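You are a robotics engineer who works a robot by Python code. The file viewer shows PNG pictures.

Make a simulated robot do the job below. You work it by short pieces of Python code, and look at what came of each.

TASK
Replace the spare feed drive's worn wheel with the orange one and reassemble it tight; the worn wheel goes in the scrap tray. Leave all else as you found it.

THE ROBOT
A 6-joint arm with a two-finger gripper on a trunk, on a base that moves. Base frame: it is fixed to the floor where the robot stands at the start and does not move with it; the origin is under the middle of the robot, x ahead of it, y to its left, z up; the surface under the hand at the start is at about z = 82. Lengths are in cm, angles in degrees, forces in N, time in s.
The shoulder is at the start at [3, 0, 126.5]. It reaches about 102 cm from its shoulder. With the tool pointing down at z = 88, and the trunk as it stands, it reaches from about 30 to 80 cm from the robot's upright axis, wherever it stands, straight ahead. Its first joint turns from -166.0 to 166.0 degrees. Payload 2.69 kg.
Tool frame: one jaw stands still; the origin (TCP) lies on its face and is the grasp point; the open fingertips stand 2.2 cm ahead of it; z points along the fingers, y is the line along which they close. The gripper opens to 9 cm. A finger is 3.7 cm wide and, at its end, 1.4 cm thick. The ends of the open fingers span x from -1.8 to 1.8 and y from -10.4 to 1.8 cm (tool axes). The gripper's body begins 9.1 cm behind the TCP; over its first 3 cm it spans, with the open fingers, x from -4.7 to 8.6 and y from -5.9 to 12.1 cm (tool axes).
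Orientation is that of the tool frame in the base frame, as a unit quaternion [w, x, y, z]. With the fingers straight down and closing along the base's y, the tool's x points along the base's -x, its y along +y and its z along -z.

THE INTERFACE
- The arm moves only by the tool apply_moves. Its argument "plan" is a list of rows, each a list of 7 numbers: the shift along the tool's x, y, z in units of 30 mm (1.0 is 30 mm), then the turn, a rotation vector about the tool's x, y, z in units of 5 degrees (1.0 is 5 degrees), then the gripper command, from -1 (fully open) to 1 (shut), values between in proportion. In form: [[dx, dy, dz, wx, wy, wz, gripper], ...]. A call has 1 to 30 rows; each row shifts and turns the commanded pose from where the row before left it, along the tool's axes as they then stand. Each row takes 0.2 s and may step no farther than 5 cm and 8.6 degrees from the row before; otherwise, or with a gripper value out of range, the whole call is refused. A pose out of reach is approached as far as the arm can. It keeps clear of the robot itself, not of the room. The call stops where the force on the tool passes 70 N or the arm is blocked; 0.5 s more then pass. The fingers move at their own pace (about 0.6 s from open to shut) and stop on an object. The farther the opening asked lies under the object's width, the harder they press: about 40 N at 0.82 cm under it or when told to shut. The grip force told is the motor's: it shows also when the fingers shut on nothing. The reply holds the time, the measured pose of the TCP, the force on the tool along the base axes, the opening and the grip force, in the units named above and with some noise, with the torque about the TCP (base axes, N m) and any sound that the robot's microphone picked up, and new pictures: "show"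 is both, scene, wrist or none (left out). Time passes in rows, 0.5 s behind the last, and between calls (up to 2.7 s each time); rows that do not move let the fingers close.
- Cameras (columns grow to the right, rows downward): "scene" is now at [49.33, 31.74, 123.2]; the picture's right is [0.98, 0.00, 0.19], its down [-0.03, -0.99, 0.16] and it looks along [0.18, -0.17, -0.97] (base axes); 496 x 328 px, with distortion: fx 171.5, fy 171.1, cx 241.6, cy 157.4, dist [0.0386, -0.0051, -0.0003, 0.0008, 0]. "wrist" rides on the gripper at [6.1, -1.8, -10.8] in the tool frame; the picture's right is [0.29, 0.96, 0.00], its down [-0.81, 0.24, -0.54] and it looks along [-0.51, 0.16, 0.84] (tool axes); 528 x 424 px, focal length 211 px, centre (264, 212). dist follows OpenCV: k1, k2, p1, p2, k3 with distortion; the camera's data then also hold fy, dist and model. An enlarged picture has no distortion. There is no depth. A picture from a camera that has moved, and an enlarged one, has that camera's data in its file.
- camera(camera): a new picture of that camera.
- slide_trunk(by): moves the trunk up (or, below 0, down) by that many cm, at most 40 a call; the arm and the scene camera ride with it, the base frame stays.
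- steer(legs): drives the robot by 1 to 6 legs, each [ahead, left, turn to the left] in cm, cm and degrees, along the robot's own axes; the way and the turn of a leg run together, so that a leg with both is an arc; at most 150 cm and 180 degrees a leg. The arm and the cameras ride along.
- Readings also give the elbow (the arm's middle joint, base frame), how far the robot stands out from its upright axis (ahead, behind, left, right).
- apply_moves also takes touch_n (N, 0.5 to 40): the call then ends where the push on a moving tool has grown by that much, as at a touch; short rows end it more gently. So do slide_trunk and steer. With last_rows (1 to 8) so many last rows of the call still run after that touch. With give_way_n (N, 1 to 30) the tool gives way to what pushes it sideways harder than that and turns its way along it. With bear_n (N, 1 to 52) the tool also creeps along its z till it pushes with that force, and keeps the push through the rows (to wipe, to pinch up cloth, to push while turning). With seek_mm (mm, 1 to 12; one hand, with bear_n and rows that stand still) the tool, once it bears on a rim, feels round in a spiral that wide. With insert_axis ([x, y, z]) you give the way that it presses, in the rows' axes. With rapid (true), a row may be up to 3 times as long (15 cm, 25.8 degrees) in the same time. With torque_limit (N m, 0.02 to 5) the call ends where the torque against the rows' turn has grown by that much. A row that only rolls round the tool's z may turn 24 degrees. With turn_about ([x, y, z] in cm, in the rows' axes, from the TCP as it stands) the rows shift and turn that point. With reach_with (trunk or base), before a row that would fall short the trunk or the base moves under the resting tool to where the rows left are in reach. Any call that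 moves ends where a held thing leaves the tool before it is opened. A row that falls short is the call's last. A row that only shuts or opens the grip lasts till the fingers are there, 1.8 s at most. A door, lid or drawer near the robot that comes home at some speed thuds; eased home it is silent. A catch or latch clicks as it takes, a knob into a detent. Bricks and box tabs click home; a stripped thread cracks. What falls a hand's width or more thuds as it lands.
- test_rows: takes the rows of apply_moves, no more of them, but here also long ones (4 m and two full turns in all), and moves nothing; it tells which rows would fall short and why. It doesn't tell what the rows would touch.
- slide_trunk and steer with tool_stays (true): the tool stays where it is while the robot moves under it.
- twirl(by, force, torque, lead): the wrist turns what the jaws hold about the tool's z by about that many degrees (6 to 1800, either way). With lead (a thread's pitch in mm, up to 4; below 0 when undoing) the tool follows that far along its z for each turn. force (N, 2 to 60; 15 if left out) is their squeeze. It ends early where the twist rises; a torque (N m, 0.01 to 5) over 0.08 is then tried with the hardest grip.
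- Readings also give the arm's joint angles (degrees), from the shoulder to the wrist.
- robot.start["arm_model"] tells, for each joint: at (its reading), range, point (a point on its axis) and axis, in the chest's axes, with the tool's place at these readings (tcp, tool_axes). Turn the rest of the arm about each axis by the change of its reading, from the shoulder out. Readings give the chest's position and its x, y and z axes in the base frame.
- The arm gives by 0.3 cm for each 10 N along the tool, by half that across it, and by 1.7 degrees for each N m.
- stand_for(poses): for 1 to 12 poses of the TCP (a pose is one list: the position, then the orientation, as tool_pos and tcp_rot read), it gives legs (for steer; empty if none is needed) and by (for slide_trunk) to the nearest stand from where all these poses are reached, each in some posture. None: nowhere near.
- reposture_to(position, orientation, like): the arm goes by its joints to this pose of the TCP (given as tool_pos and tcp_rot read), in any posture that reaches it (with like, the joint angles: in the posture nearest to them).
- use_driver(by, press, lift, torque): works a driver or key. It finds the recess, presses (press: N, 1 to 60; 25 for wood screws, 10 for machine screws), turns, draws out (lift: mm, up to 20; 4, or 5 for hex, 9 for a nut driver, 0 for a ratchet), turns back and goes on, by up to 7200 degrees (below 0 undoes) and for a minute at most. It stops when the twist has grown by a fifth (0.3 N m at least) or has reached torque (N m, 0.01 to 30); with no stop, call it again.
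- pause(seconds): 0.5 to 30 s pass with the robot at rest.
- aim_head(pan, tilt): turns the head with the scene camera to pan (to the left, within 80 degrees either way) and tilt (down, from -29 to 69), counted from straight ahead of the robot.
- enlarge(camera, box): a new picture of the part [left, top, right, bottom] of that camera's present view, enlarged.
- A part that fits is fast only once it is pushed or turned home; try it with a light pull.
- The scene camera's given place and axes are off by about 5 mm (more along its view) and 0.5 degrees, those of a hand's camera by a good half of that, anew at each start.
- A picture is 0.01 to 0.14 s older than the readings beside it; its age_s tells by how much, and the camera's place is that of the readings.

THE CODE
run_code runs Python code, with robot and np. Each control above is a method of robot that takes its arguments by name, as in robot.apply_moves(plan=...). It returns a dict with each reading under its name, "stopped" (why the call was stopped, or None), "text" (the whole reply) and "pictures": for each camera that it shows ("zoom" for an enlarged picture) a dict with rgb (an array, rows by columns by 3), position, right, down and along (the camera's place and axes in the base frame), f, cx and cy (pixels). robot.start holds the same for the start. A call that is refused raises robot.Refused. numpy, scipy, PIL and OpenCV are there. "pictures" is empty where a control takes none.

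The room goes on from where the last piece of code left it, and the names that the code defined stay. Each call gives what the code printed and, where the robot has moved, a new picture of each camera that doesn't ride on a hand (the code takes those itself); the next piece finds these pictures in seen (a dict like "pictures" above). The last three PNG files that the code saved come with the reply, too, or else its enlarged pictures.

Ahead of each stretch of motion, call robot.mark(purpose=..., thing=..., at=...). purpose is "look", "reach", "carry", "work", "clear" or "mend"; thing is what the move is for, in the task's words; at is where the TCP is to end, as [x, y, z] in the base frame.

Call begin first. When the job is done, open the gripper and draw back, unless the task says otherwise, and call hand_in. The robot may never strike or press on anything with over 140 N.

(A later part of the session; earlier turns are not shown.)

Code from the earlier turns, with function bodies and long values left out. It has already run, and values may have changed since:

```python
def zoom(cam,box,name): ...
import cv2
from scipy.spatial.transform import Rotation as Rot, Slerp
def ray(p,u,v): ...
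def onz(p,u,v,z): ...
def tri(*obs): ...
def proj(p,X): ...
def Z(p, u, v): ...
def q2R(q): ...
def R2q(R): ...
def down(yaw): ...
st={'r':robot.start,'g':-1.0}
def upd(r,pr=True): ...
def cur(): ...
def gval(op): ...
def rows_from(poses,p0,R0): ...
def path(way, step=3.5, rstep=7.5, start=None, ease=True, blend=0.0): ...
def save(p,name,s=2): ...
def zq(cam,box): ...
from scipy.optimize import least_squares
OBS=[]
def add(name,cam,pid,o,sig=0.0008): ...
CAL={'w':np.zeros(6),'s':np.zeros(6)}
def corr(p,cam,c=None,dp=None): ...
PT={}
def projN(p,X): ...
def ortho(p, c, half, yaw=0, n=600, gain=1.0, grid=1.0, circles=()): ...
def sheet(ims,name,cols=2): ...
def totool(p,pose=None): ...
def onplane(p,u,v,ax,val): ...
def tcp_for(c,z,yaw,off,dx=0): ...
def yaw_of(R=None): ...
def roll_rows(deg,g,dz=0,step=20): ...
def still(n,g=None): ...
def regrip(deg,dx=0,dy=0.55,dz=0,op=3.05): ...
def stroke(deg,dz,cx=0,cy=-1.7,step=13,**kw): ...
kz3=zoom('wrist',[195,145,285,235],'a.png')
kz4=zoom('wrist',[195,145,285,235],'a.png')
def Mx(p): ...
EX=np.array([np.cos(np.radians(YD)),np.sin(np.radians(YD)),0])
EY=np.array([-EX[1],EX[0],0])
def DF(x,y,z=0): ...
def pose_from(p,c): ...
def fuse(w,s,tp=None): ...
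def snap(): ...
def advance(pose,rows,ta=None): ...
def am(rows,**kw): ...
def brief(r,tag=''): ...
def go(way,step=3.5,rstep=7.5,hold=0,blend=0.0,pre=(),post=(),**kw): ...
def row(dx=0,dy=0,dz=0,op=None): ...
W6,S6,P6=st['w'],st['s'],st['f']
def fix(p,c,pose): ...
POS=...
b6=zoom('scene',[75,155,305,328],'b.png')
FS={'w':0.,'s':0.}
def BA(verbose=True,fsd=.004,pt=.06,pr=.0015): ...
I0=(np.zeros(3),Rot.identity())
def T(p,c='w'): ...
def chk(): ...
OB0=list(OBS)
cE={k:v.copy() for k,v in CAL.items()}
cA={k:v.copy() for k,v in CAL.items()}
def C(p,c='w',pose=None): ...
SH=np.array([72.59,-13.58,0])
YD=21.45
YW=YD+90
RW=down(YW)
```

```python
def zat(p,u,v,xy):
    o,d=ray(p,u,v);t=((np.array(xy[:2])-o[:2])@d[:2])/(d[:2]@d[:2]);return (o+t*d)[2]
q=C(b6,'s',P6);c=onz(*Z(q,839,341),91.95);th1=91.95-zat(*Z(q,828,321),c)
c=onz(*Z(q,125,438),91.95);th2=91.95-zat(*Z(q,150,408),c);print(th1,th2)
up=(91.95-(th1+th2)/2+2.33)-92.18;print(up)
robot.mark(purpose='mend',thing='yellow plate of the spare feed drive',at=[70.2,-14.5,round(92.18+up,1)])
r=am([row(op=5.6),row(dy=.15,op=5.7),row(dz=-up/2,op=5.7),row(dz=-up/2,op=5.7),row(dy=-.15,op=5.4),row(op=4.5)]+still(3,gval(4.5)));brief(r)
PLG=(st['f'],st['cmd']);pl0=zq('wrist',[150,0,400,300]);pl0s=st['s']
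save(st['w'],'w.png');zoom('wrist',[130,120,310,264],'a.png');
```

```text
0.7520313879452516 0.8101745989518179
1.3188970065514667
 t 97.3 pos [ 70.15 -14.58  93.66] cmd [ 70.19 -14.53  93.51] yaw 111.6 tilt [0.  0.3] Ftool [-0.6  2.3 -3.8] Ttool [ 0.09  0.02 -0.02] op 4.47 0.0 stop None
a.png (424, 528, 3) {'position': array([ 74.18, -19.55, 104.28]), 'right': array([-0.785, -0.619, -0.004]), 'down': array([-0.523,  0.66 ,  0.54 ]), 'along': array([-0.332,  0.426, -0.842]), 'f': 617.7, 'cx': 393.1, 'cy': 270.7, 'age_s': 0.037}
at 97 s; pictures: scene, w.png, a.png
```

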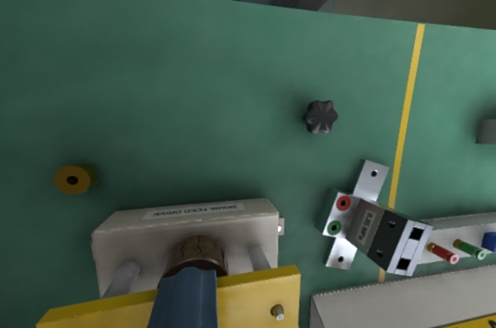

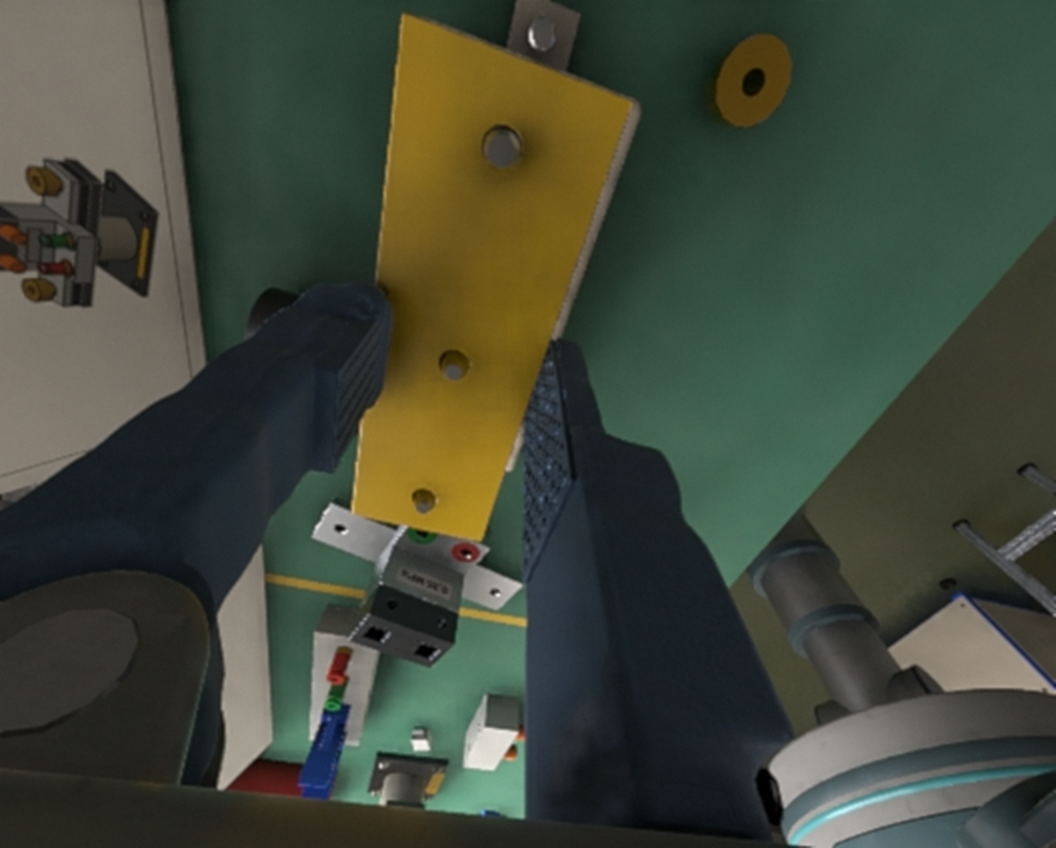

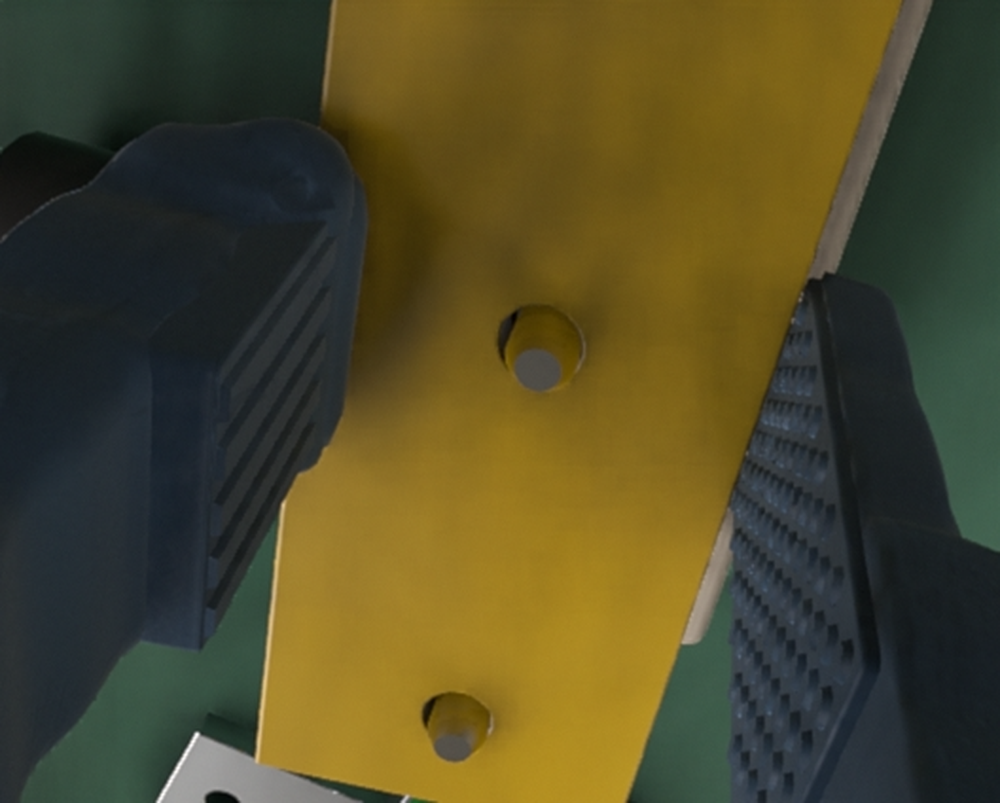

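```python
robot.mark(purpose='mend',thing='yellow plate of the spare feed drive',at=[70.2,-14.5,92.8])
r=am([row(dz=-.15,op=5.5),row(dy=.15,op=5.8),row(dz=.45,op=5.8),row(dz=.42,op=5.8),row(dy=-.15,op=5.4),row(op=4.45)]+still(3,gval(4.45)));brief(r)
PLG=(st['f'],st['cmd']);pl0=zq('wrist',[150,0,400,300]);pl0s=st['s']
save(st['w'],'w.png');zoom('wrist',[130,120,310,264],'a.png');
# bench edge from an earlier scene picture
q=C(S6,'s',P6);im=S6['rgb'].astype(float);gr=cv2.GaussianBlur(im[...,1]-im[...,0],(0,0),.8)
E=[]
for u in range(40,480,30):
    if 370<u<400: continue
    col=gr[:90,u];thr=(col[-15:].mean()+4)/2;v=np.where(col<thr)[0].max()+1
    P=onz(q,u+.5,v,82.1);E.append([P@EX,P@EY])
E=np.array(E);print(E.T);ce=np.polyfit(E[:,1],E[:,0],1);print(ce,np.polyval(ce,[-47,-39,-31]))
```

```text
t 99.8 pos [ 70.16 -14.5   92.89] cmd [ 70.18 -14.52  92.82] yaw 111.7 tilt [-0.1  0.1] Ftool [-0.7  0.6 -1.2] Ttool [-0.06 -0.04  0.  ] op 5.15 31.4 stop None
a.png (424, 528, 3) {'position': array([ 74.27, -19.47, 103.5 ]), 'right': array([-0.783, -0.622, -0.001]), 'down': array([-0.524,  0.659,  0.54 ]), 'along': array([-0.336,  0.423, -0.842]), 'f': 617.7, 'cx': 393.1, 'cy': 270.7, 'age_s': 0.049}
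[[ 37.518  37.435  37.53   37.543  37.567  37.508  37.573  37.451  37.572
   37.498  37.565  37.534  37.517  37.641  37.638]
 [-53.437 -50.976 -48.382 -45.587 -42.586 -39.354 -35.893 -32.184 -28.224
  -24.022 -19.556 -14.845  -9.865  -4.557   1.051]]
[ 0.002 37.595] [37.507 37.522 37.537]
at 100 s; pictures: scene, w.png, a.png
```

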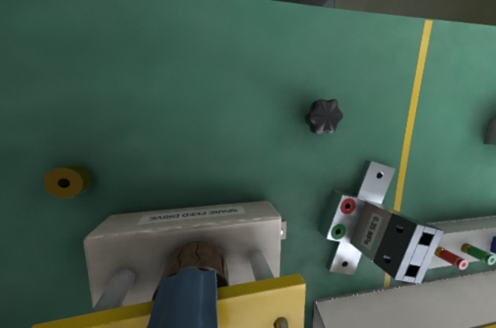

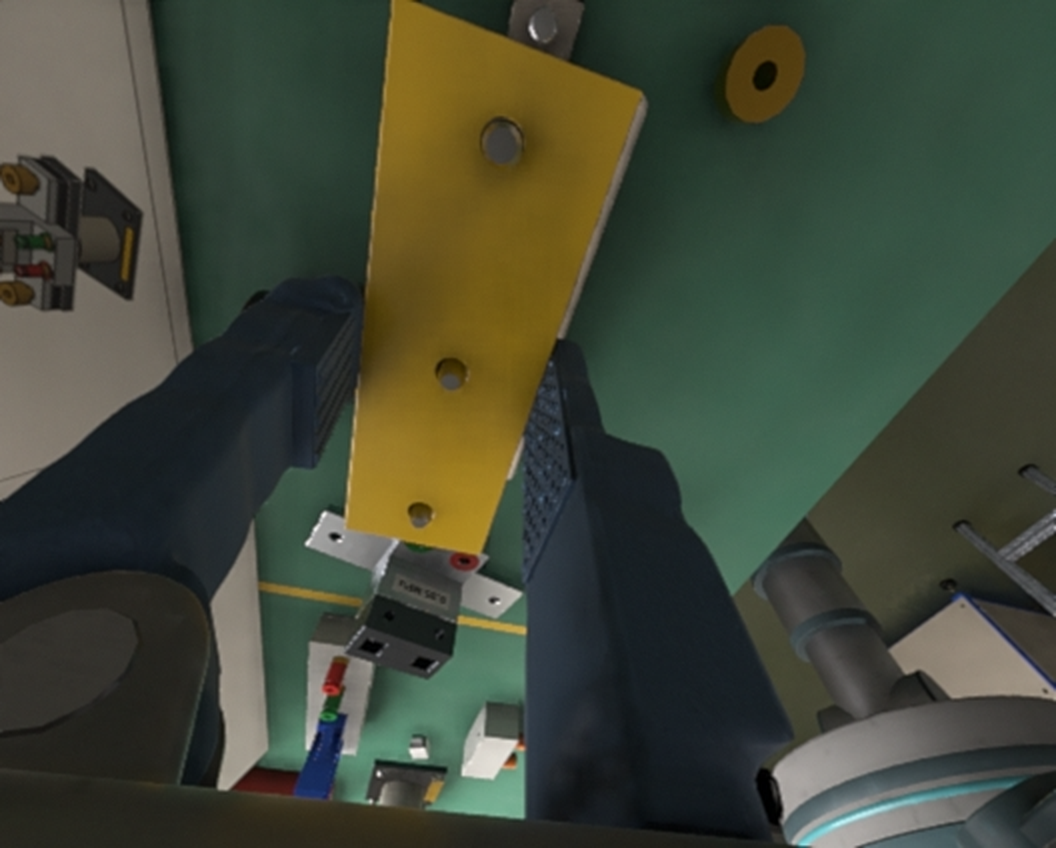

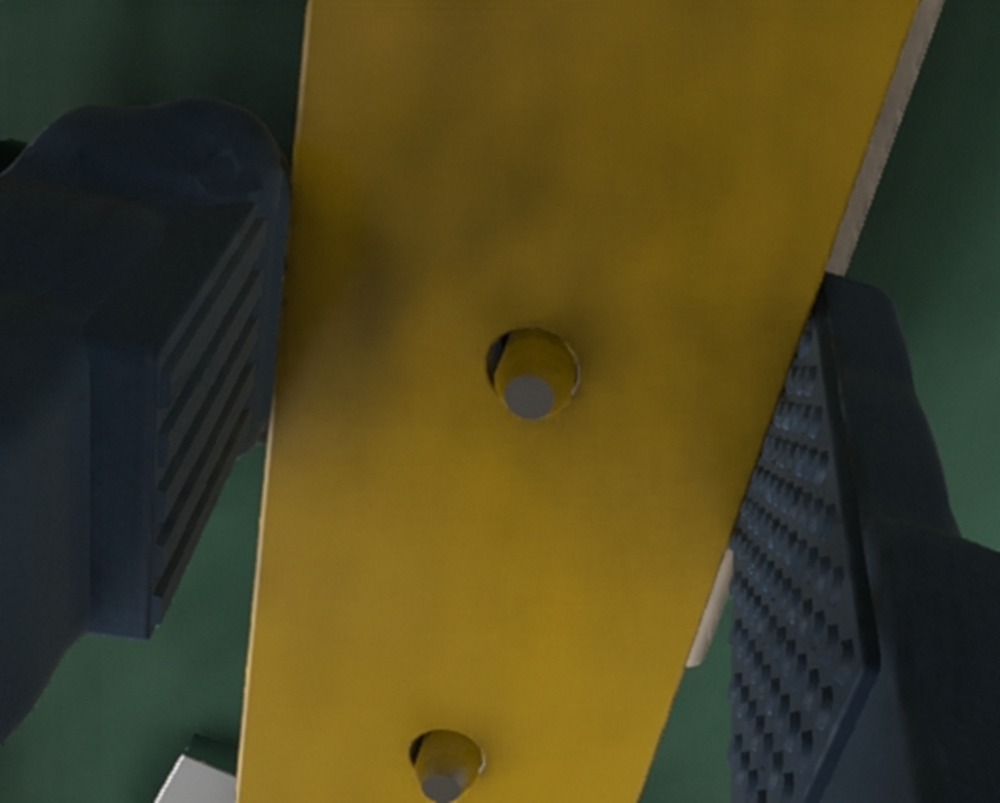

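```python
robot.mark(purpose='carry',thing='yellow plate of the spare feed drive',at=[70.2,-14.5,96.0])
r=am([row(dz=-.25)]+[row(dz=-.42)]*7,touch_n=10);brief(r)
pl1=zoom('wrist',[150,0,400,300],'a.png');PL1=st['f'];save(st['s'],'s.png');pl1s=st['s']
```

```text
t 101.8 pos [ 70.18 -14.55  95.93] cmd [ 70.18 -14.53  95.99] yaw 111.6 tilt [-0.2  0. ] Ftool [-0.8 -0.5  1. ] Ttool [-0.04  0.03  0.02] op 5.15 31.7 stop None
a.png (424, 528, 3) {'position': array([ 74.2 , -19.63, 106.41]), 'right': array([-0.784, -0.62 ,  0.003]), 'down': array([-0.521,  0.661,  0.54 ]), 'along': array([-0.337,  0.422, -0.841]), 'f': 297.6, 'cx': 248.5, 'cy': 299.6, 'age_s': 0.024}
at 102 s; pictures: scene, a.png, s.png
```

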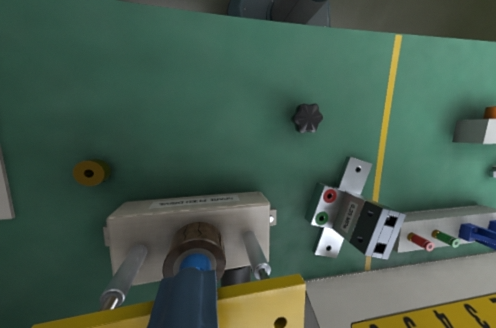

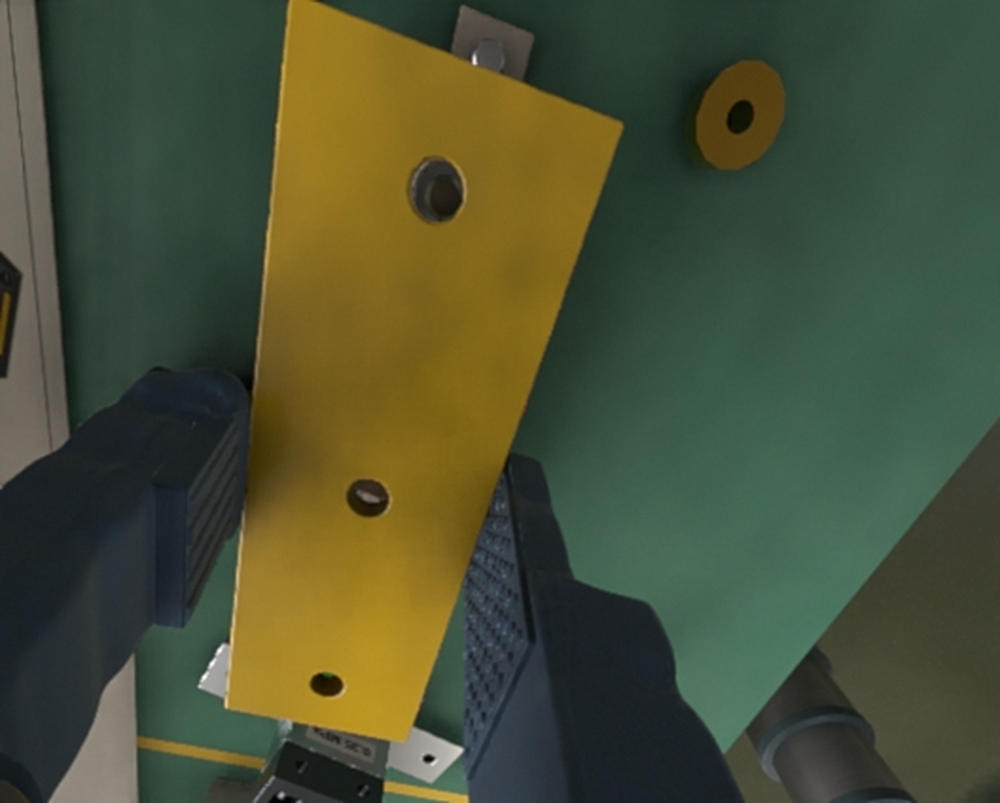

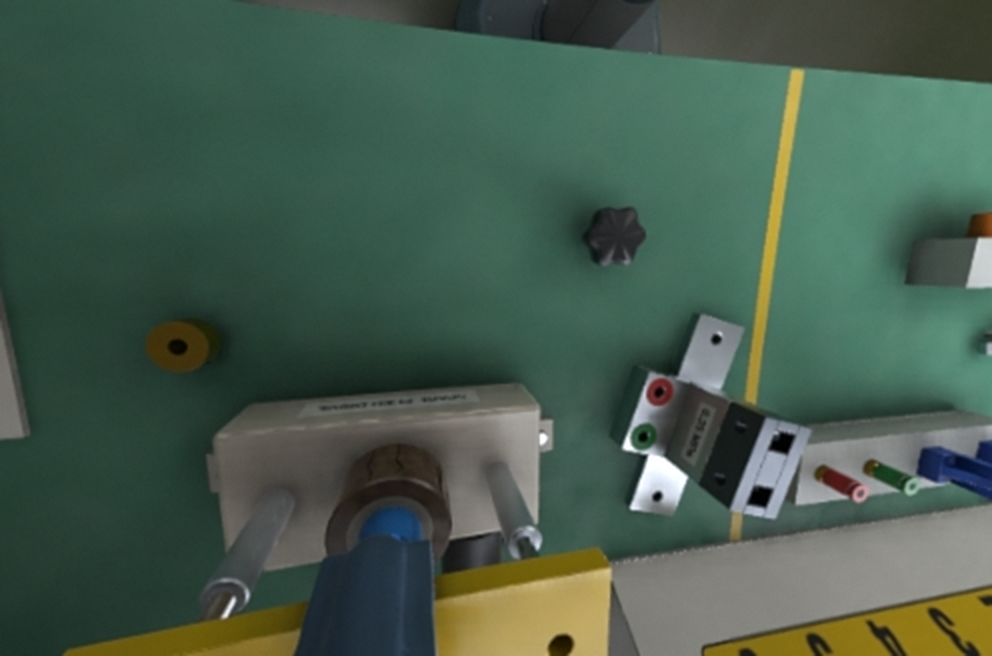

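```python
d1=zq('scene',[90,185,300,325])
PP=DF(39.2,-39.3)
robot.mark(purpose='carry',thing='yellow plate of the spare feed drive',at=tcp_for(PP,83.8,YW,2.57).round(1).tolist())
r=go([(tcp_for(DF(48,-39.3),96,YW,2.57),RW,None),(tcp_for(PP,89,YW,2.57),RW,None),(tcp_for(PP,84.9,YW,2.57),RW,None)],step=2.8,blend=1.2)
r=am([row(dz=.15)]*12,touch_n=2.5);brief(r)
PLP=(st['f'],st['cmd'])
save(st['w'],'w.png');zoom('scene',[60,200,320,328],'a.png');
```

```text
t 104.8 pos [ 48.61 -23.14  84.79] cmd [ 48.55 -23.08  84.87] yaw 111.6 tilt [-0.2  0.1] Ftool [0.1 0.  1.6] Ttool [-0.04 -0.01  0.  ] op 5.15 31.6 stop None
 t 107.3 pos [ 48.5  -23.06  83.73] cmd [ 48.55 -23.08  83.73] yaw 111.6 tilt [ 0.2 -0.1] Ftool [0.7 0.2 1.2] Ttool [-0.05  0.    0.03] op 5.15 32.5 stop stopped in row 10: the force on the tool changed by as much as was asked; the commanded pose now lies on the row's line, as far along as the tool got stopped in row 10: the force on the tool changed by as much as was asked; the commanded pose now lies on the row's line, as far along as the tool got
a.png (324, 496, 3) {'position': array([ 38.58, -24.99,  90.56]), 'right': array([-0.362,  0.913,  0.186]), 'down': array([0.928, 0.334, 0.166]), 'along': array([ 0.089,  0.233, -0.968]), 'f': 335.9, 'cx': 343.9, 'cy': -3.4, 'age_s': 0.05}
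at 107 s; pictures: scene, w.png, a.png
```

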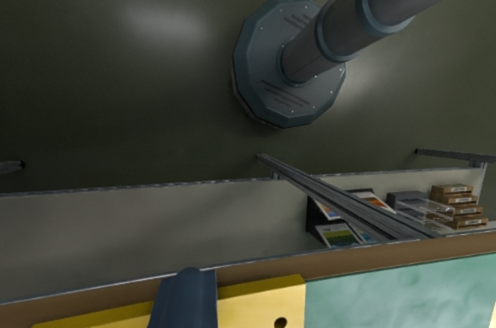

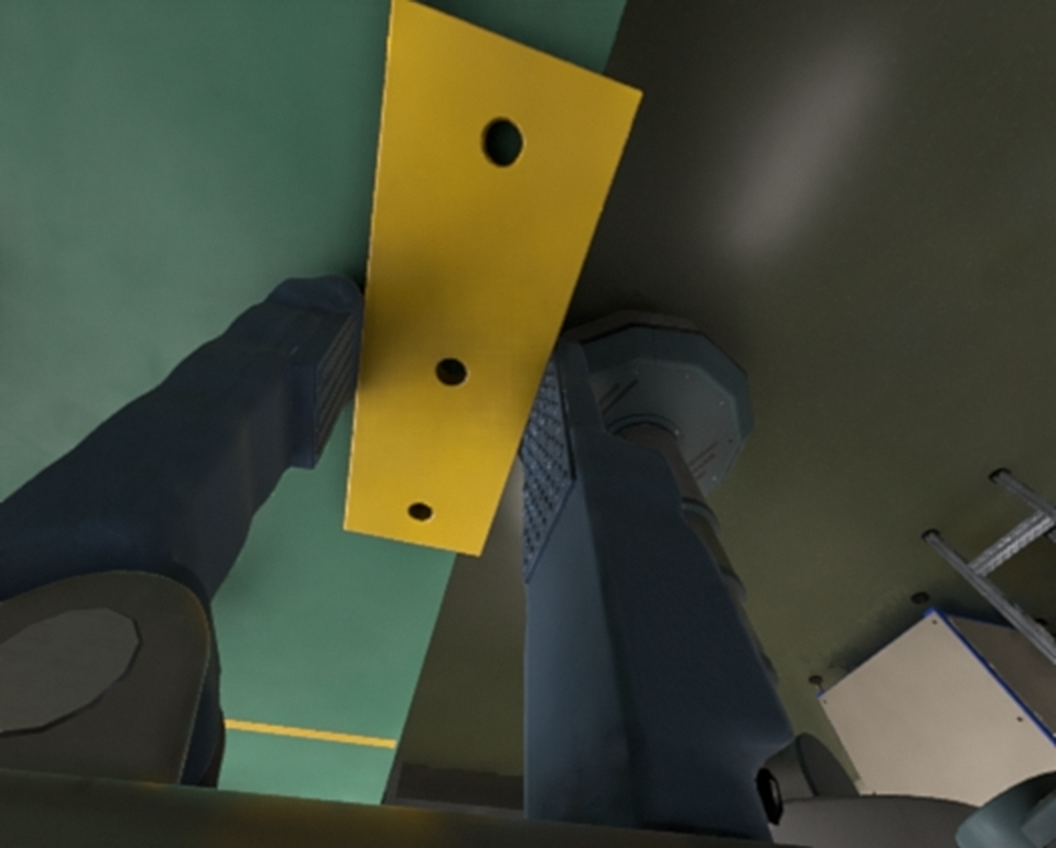

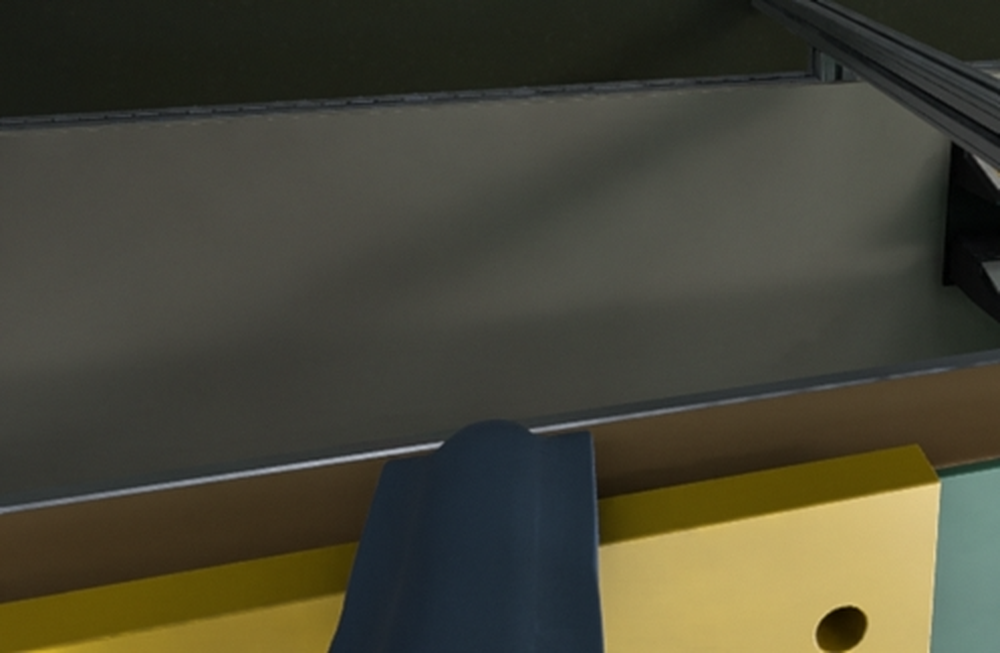

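```python
robot.mark(purpose='clear',thing='yellow plate of the spare feed drive',at=tcp_for(PP,87,YW,3.0).round(1).tolist())
r=am([row(dz=.03,op=5.4),row(op=5.8),row(dy=.4,op=6.3),row(dz=-1,op=6.3),row(dz=-2,op=6.3)]);brief(r)
pp1=zq('wrist',[150,0,400,300]);PP1=st['f']
p=tcp_for(SH,96.5,YW,1.8)
robot.mark(purpose='reach',thing='blue spacer of the spare feed drive',at=p.round(1).tolist())
r=go([(tcp_for(DF(46,-39.3),97,YW,2.5),RW,5.5),(p,RW,3.9)],step=3.2,blend=1.5)
save(st['s'],'s.png')
W7,S7,P7=st['w'],st['s'],st['f']
a7=zoom('wrist',[150,50,340,240],'a.png');b7=zoom('scene',[90,185,300,325],'b.png')
```

```text
t 109.0 pos [ 48.06 -22.98  86.75] cmd [ 48.14 -23.15  86.71] yaw 111.6 tilt [0.1 0. ] Ftool [-0.1  0.8 -0. ] Ttool [-0.   -0.02 -0.01] op 6.24 0.0 stop None
 t 111.6 pos [ 71.02 -14.3   96.65] cmd [ 70.95 -14.26  96.54] yaw 111.3 tilt [-0.1 -0.1] Ftool [0.2 1.1 0.1] Ttool [ 0.01  0.01 -0.01] op 4.06 0.1 stop None
a.png (424, 528, 3) {'position': array([ 75.03, -19.34, 107.31]), 'right': array([-0.787, -0.616,  0.003]), 'down': array([-0.519,  0.665,  0.536]), 'along': array([-0.332,  0.421, -0.844]), 'f': 469.9, 'cx': 306.4, 'cy': 361.5, 'age_s': 0.052}
b.png (324, 496, 3) {'position': array([ 61.1 , -16.23, 103.46]), 'right': array([-0.356,  0.915,  0.187]), 'down': array([0.93 , 0.329, 0.161]), 'along': array([ 0.086,  0.231, -0.969]), 'f': 409.3, 'cx': 355.1, 'cy': -64.5, 'age_s': 0.039}
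at 112 s; pictures: scene, s.png, a.png, b.png
```

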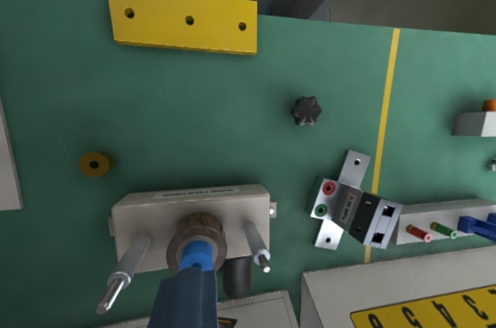

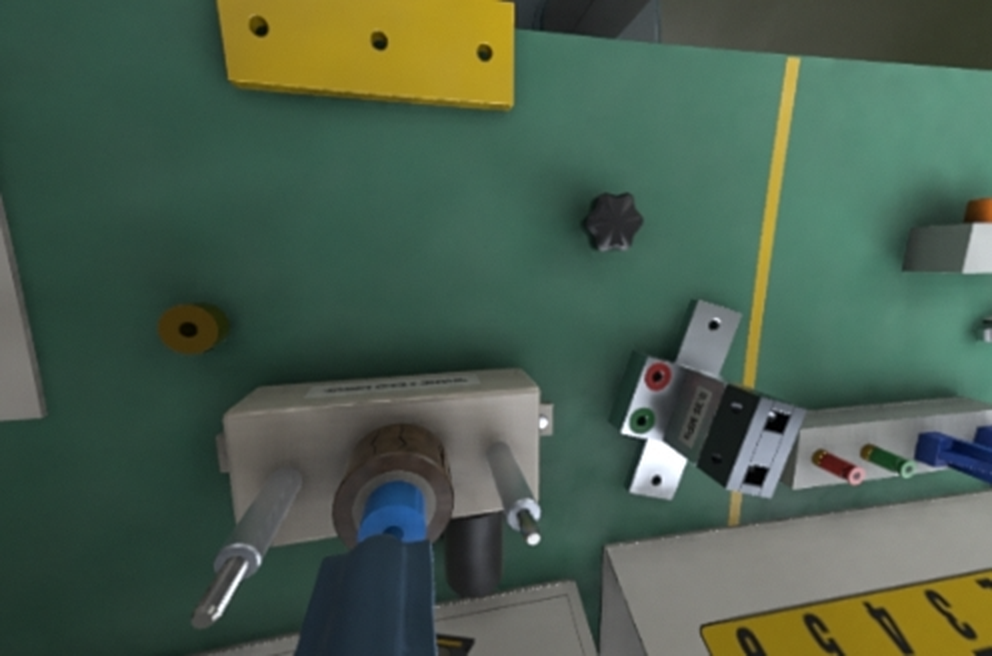

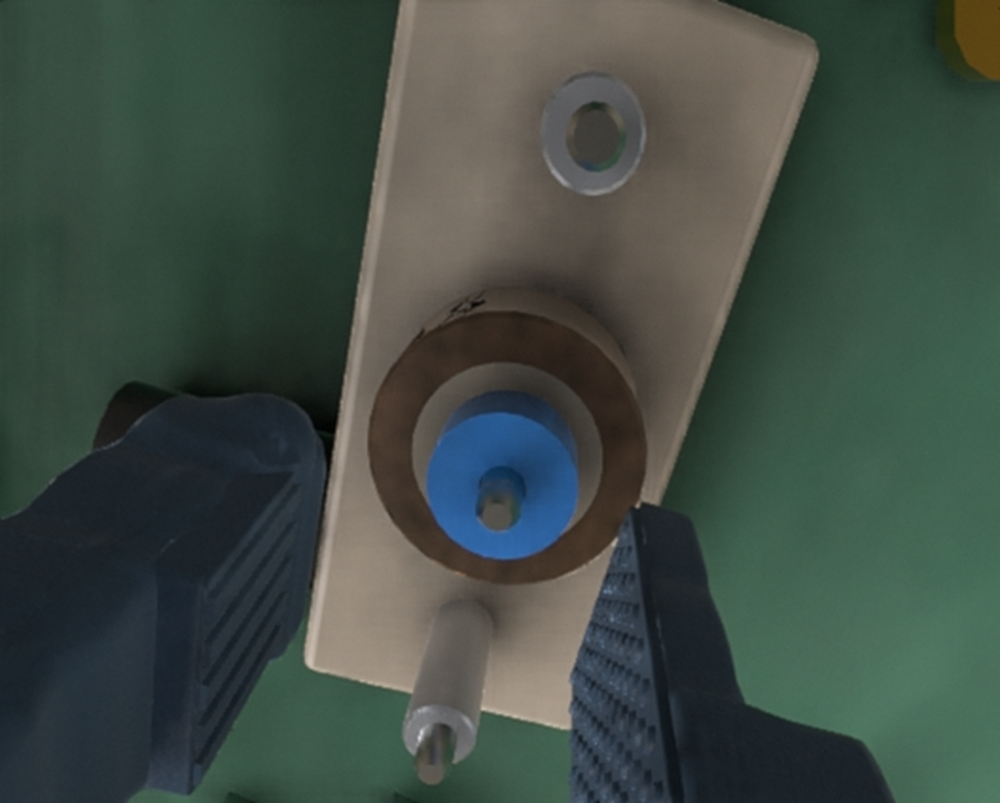

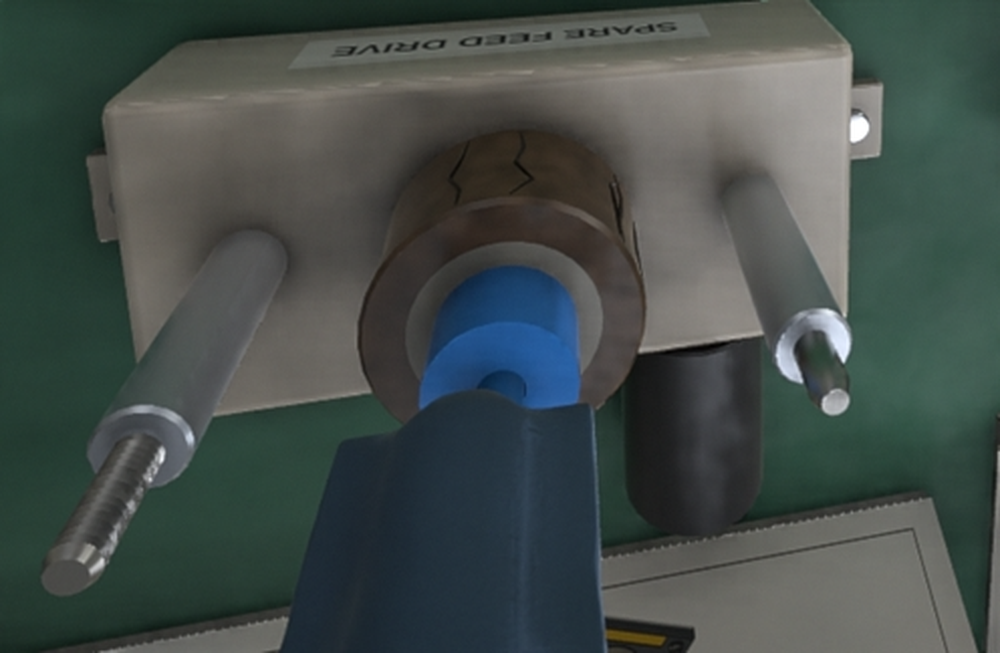

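```python
qa,qb=C(a7,'w',P7),C(b7,'s',P7)
def fitcirc(obs,x0,fixed=None):
    # obs: list of (pic,u,v); level circle (x,y,z,r)
    fixed=fixed or {}
    def f(x):
        e=[np.linalg.norm(onz(p,u,v,x[2])[:2]-x[:2])-x[3] for p,u,v in obs]
        return np.r_[e,[10*(x[k]-v) for k,v in fixed.items()]]
    s=least_squares(f,x0);return s.x.round(3),round(float(np.abs(s.fun).max()),3)
def ZZ(p,L): return [Z(p,*uv) for uv in L]
print('stud',tri(Z(qa,594,136),Z(qb,66,578)),'pin',tri(Z(qa,430,773),Z(qb,835,402)),'shaft',onz(*Z(qa,497,516),92.42))
print('spacer top',fitcirc(ZZ(qa,[(427,484),(579,487),(502,412),(503,560)])+ZZ(qb,[(507,322),(421,392),(580,385),(450,342),(560,342)]),[72.6,-13.6,91,1.3]))
print('wheel top',fitcirc(ZZ(qa,[(369,440),(646,452),(503,310),(512,583)])+ZZ(qb,[(520,197),(358,335),(646,310),(402,421),(598,407)]),[72.6,-13.6,89,2.6]))
print('hub',fitcirc(ZZ(qa,[(412,452),(602,458),(505,362)])+ZZ(qb,[(512,241),(406,330),(603,320)]),[72.6,-13.6,89,1.8]))
print('spacer bottom',fitcirc(ZZ(qa,[(505,391)])+ZZ(qb,[(512,266)]),[72.6,-13.6,89,1.3],{0:72.6,1:-13.58,3:1.29}))
print('wheel bottom',fitcirc(ZZ(qa,[(515,286)])+ZZ(qb,[(520,130)]),[72.6,-13.6,86,2.6],{0:72.6,1:-13.58,3:2.6}))
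print('post top',fitcirc(ZZ(qa,[(541,130),(647,137),(594,72),(594,195)])+ZZ(qb,[(145,405),(87,455),(196,442)]),[74.7,-19,91,.8]))
```

```text
stud (array([ 74.7 , -18.96,  93.34]), [0.08, 0.08]) pin (array([70.39, -8.16, 92.59]), [0.06, 0.06]) shaft [ 72.497 -13.594  92.42 ]
spacer top (array([ 72.507, -13.552,  91.222,   1.391]), 0.102)
wheel top (array([ 72.526, -13.542,  89.461,   2.785]), 0.081)
hub (array([ 72.495, -13.54 ,  89.611,   1.908]), 0.087)
spacer bottom (array([ 72.6  , -13.58 ,  89.399,   1.29 ]), 0.02)
wheel bottom (array([ 72.601, -13.581,  86.217,   2.601]), 0.12)
post top (array([ 74.648, -18.969,  91.168,   0.798]), 0.095)
at 112 s; pictures: none, as the robot has not moved
```

```python
SH=np.array([72.56,-13.58,0])
robot.mark(purpose='reach',thing='blue spacer of the spare feed drive',at=tcp_for(SH,91.8,YW,1.4).round(1).tolist())
r=go([(tcp_for(SH,91.8,YW,1.8),RW,3.9)],step=1.6,post=[row(dy=-.22,op=3.4),row(dy=-.18,op=2.9),row(op=2.4)],hold=3)
SPG=(st['f'],st['cmd']);sp0=zoom('wrist',[195,145,285,235],'a.png');save(st['s'],'s.png')
```

```text
t 114.2 pos [ 71.32 -14.23  91.87] cmd [ 71.27 -14.13  91.82] yaw 111.3 tilt [0.2 0.2] Ftool [ 0.3 -0.4  0.4] Ttool [-0.02  0.   -0.02] op 2.6 9.9 stop None
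a.png (424, 528, 3) {'position': array([ 75.26, -19.29, 102.52]), 'right': array([-0.787, -0.617, -0.005]), 'down': array([-0.522,  0.662,  0.537]), 'along': array([-0.328,  0.425, -0.844]), 'f': 992.1, 'cx': 377.1, 'cy': 315.6, 'age_s': 0.047}
at 114 s; pictures: scene, a.png, s.png
```

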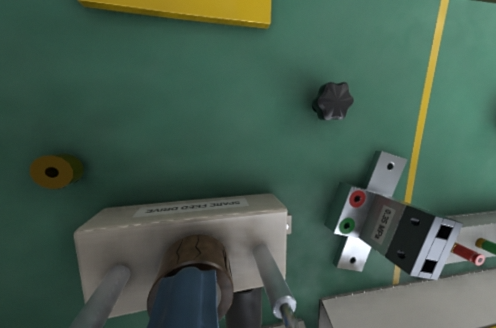

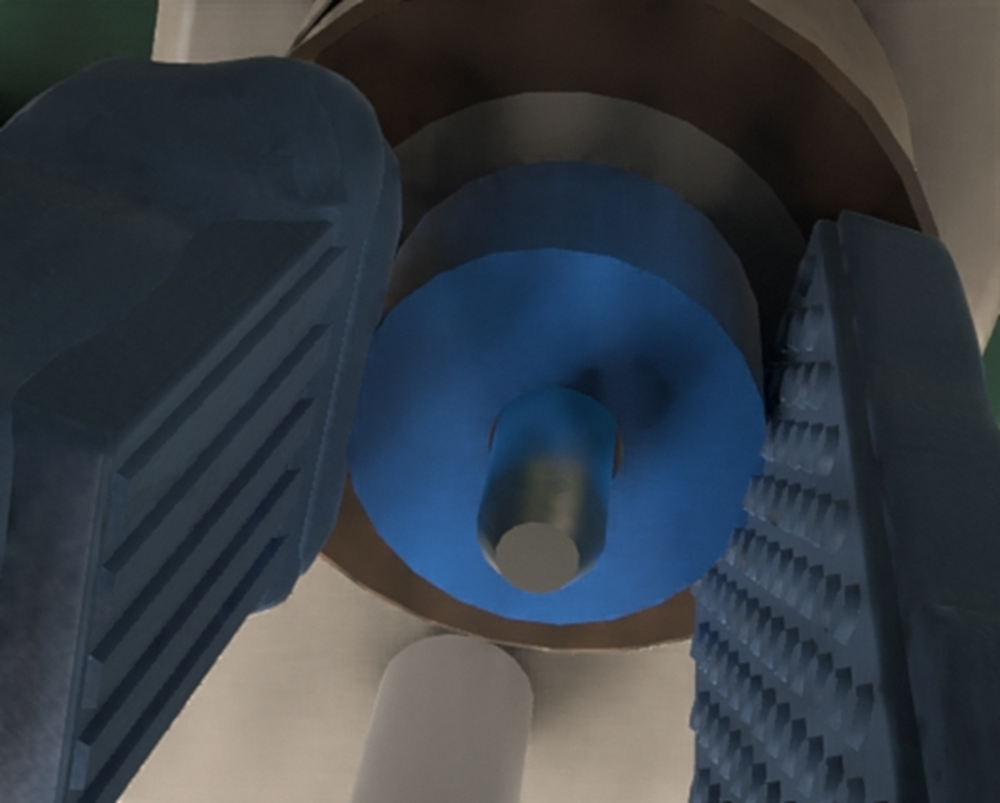

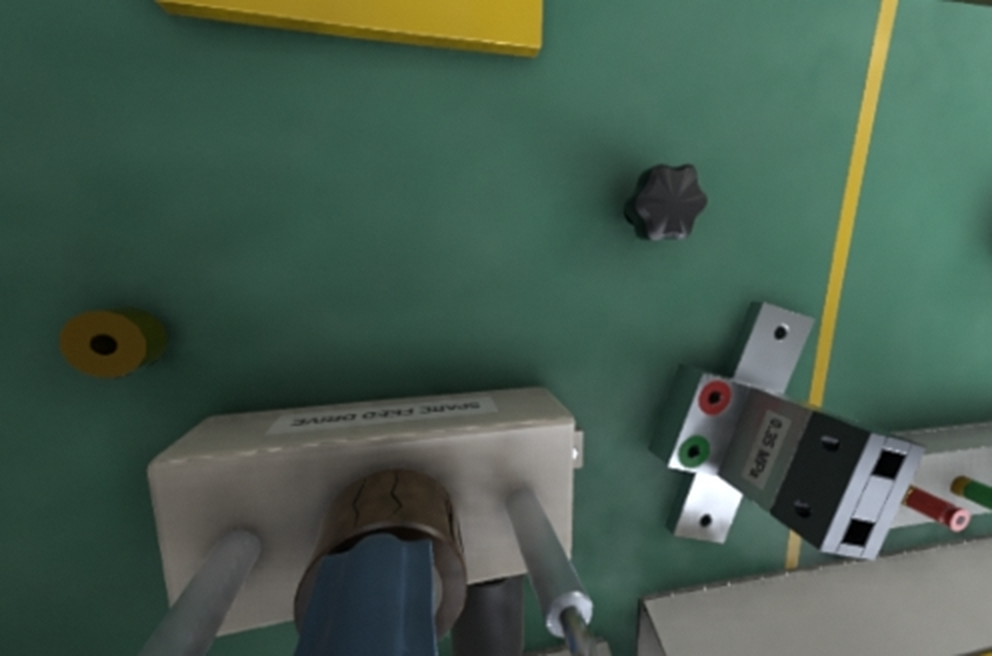

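```python
SP=DF(49.5,-37.5)
robot.mark(purpose='carry',thing='blue spacer of the spare feed drive',at=tcp_for(SP,84.5,YW,1.4).round(1).tolist())
r=am([row(op=2.1),row(dz=-.25,op=2.1)]+[row(dz=-.48,op=2.1)]*9,touch_n=10);brief(r)
sp1=zoom('wrist',[195,145,285,235],'a.png');SP1=st['f'];d2=zoom('scene',[140,195,260,275],'b.png')
if not r['stopped'] and r['finger_force']>10:
    r=go([(tcp_for(SP,96,YW,1.4),RW,None),(tcp_for(SP,85.4,YW,1.4),RW,None)],step=2.8,blend=1.2)
    r=am([row(dz=.15)]*10,touch_n=2.5);brief(r)
    SPP=(st['f'],st['cmd']);sp2=zoom('wrist',[195,145,285,235],'c.png')
```

```text
t 117.1 pos [ 71.31 -14.13  96.3 ] cmd [ 71.28 -14.14  96.36] yaw 111.3 tilt [0.1 0.2] Ftool [-0.1  0.4 -0.6] Ttool [-0.    0.03  0.03] op 2.58 22.3 stop None
a.png (424, 528, 3) {'position': array([ 75.24, -19.21, 106.93]), 'right': array([-0.787, -0.617, -0.003]), 'down': array([-0.521,  0.662,  0.538]), 'along': array([-0.33 ,  0.425, -0.843]), 'f': 992.1, 'cx': 377.1, 'cy': 315.6, 'age_s': 0.027}
b.png (324, 496, 3) {'position': array([ 61.4 , -16.05, 103.13]), 'right': array([-0.357,  0.914,  0.192]), 'down': array([0.93 , 0.328, 0.167]), 'along': array([ 0.089,  0.238, -0.967]), 'f': 706.4, 'cx': 416.6, 'cy': -153.4, 'age_s': 0.047}
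 t 119.6 pos [ 58.44 -17.18  85.32] cmd [ 58.5  -17.16  85.38] yaw 111.3 tilt [-0.  -0.1] Ftool [-0.7 -0.2 -0.2] Ttool [-0.    0.01 -0.01] op 2.58 22.6 stop None
 t 121.7 pos [ 58.51 -17.22  84.46] cmd [ 58.5  -17.16  84.46] yaw 111.3 tilt [-0.  -0.1] Ftool [ 0.9  0.  -1. ] Ttool [ 0.03 -0.01 -0.04] op 2.58 23.3 stop stopped in row 8: the force on the tool changed by as much as was asked; the commanded pose now lies on the row's line, as far along as the tool got stopped in row 8: the force on the tool changed by as much as was asked; the commanded pose now lies on the row's line, as far along as the tool got
c.png (424, 528, 3) {'position': array([ 62.52, -22.11,  95.1 ]), 'right': array([-0.787, -0.616,  0.001]), 'down': array([-0.52 ,  0.666,  0.535]), 'along': array([-0.331,  0.421, -0.845]), 'f': 992.1, 'cx': 377.1, 'cy': 315.6, 'age_s': 0.044}
at 122 s; pictures: scene, a.png, b.png, c.png
```

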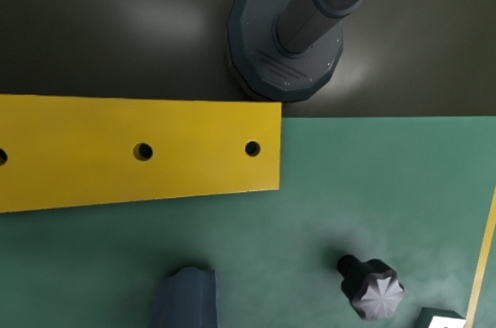

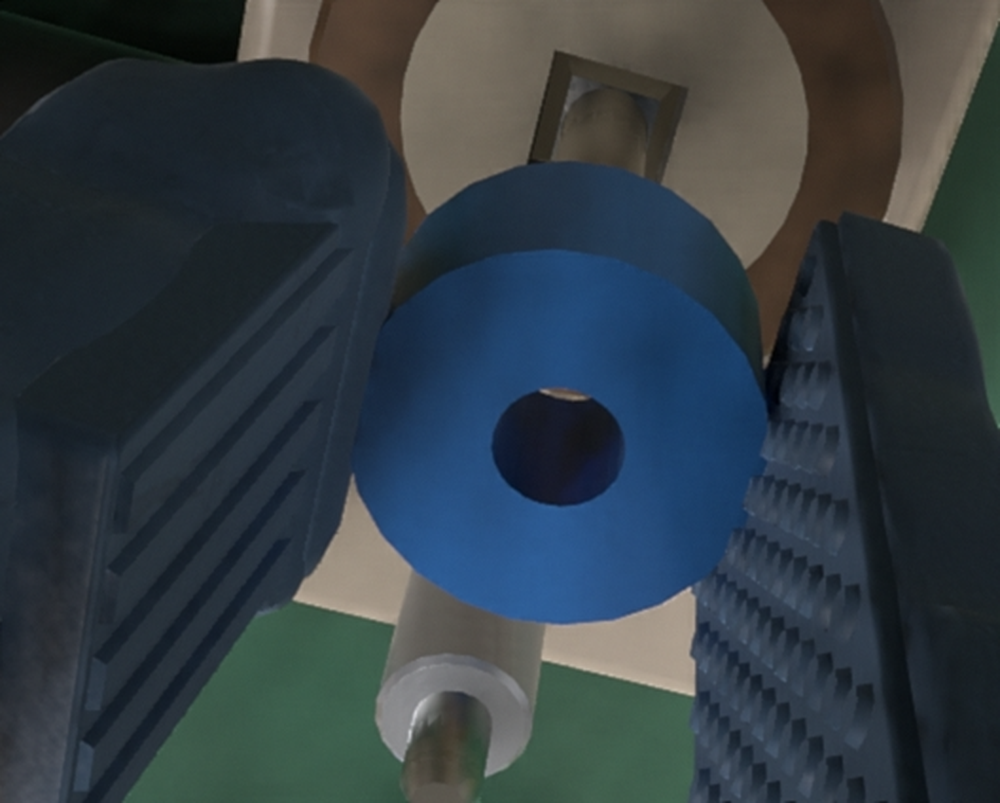

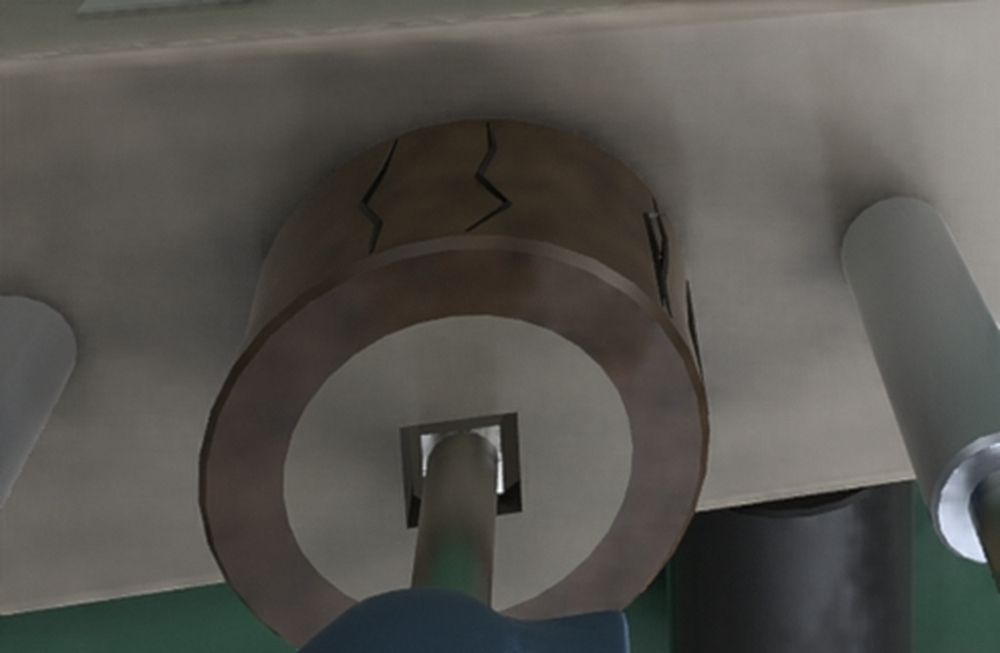

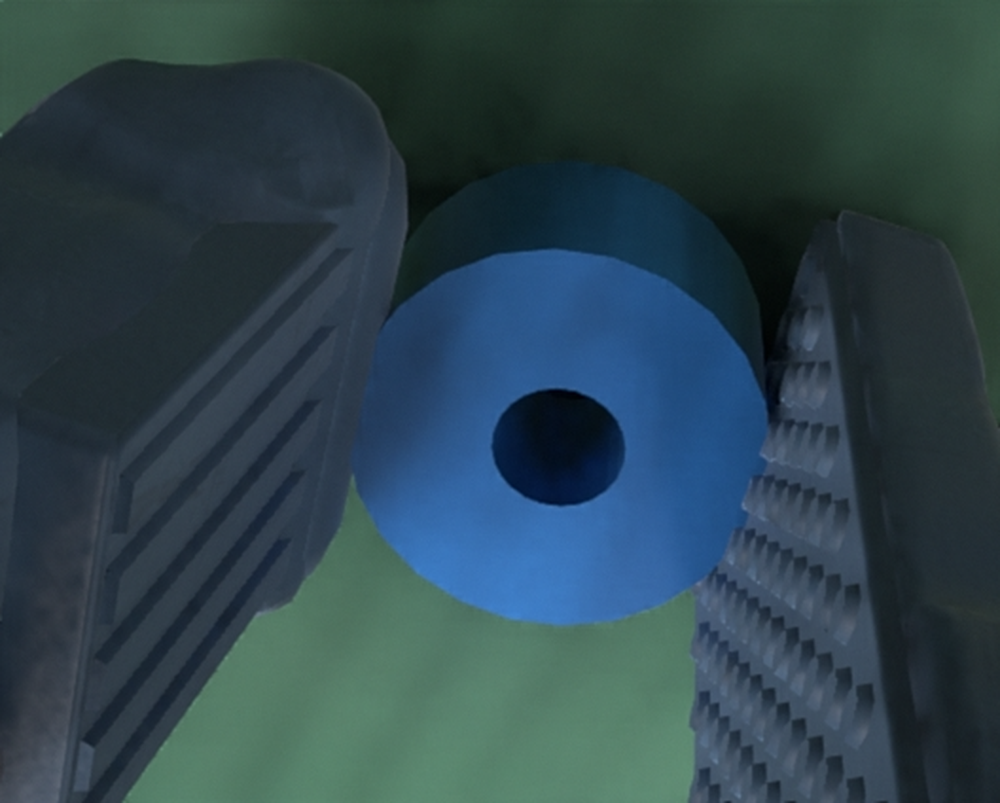

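```python
robot.mark(purpose='clear',thing='blue spacer of the spare feed drive',at=tcp_for(SP,87.5,YW,1.8).round(1).tolist())
r=am([row(op=2.9),row(op=3.4),row(dy=.4,op=3.9),row(dz=-1,op=3.9),row(dz=-2,op=3.9)]);brief(r)
sp3=zq('wrist',[195,110,305,220]);SP3=st['f']
robot.mark(purpose='reach',thing='worn wheel',at=tcp_for(SH,88.7,YW,2.78).round(1).tolist())
r=go([(tcp_for(DF(52,-38),96.5,YW,2.2),RW,5.5),(tcp_for(SH,96.0,YW,3.25),RW,7.0)],step=3.0,blend=1.2)
P8=st['f'];a8=zoom('wrist',[170,95,290,191],'a.png');b8=zoom('scene',[140,200,260,280],'b.png')
r=go([(tcp_for(SH,88.7,YW,3.25),RW,7.0)],step=1.8,post=[row(dy=-.27,op=6.4),row(dy=-.2,op=5.9),row(op=5.1)],hold=3)
WG=(st['f'],st['cmd']);wh0=zoom('wrist',[150,130,300,250],'c.png');wh0s=st['s'];wh0w=st['w']
```

```text
t 123.4 pos [ 58.11 -17.36  87.49] cmd [ 58.12 -17.32  87.47] yaw 111.3 tilt [-0.1  0. ] Ftool [-0.5 -0.5  0.1] Ttool [-0.01  0.01  0.03] op 3.86 0.0 stop None
 t 125.7 pos [ 69.61 -14.84  96.02] cmd [ 69.56 -14.79  96.01] yaw 111.3 tilt [0.2 0.1] Ftool [ 0.9 -0.5 -0.2] Ttool [ 0.   -0.01  0.02] op 7.09 0.1 stop None
a.png (424, 528, 3) {'position': array([ 73.54, -19.82, 106.63]), 'right': array([-0.787, -0.617, -0.003]), 'down': array([-0.522,  0.664,  0.535]), 'along': array([-0.328,  0.423, -0.845]), 'f': 926.5, 'cx': 413.6, 'cy': 515.6, 'age_s': 0.032}
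b.png (324, 496, 3) {'position': array([ 59.71, -16.75, 102.79]), 'right': array([-0.357,  0.915,  0.189]), 'down': array([0.929, 0.329, 0.167]), 'along': array([ 0.09 ,  0.235, -0.968]), 'f': 707.9, 'cx': 417.0, 'cy': -174.1, 'age_s': 0.019}
 t 128.7 pos [ 69.97 -14.69  88.65] cmd [ 69.97 -14.63  88.69] yaw 111.2 tilt [ 0.  -0.3] Ftool [ 0.9  0.6 -0.6] Ttool [0.03 0.06 0.07] op 5.62 22.9 stop None
c.png (424, 528, 3) {'position': array([ 73.93, -19.74,  99.31]), 'right': array([-0.788, -0.616,  0.002]), 'down': array([-0.52 ,  0.668,  0.533]), 'along': array([-0.33 ,  0.418, -0.846]), 'f': 741.2, 'cx': 401.3, 'cy': 289.4, 'age_s': 0.046}
at 129 s; pictures: scene, a.png, b.png, c.png
```

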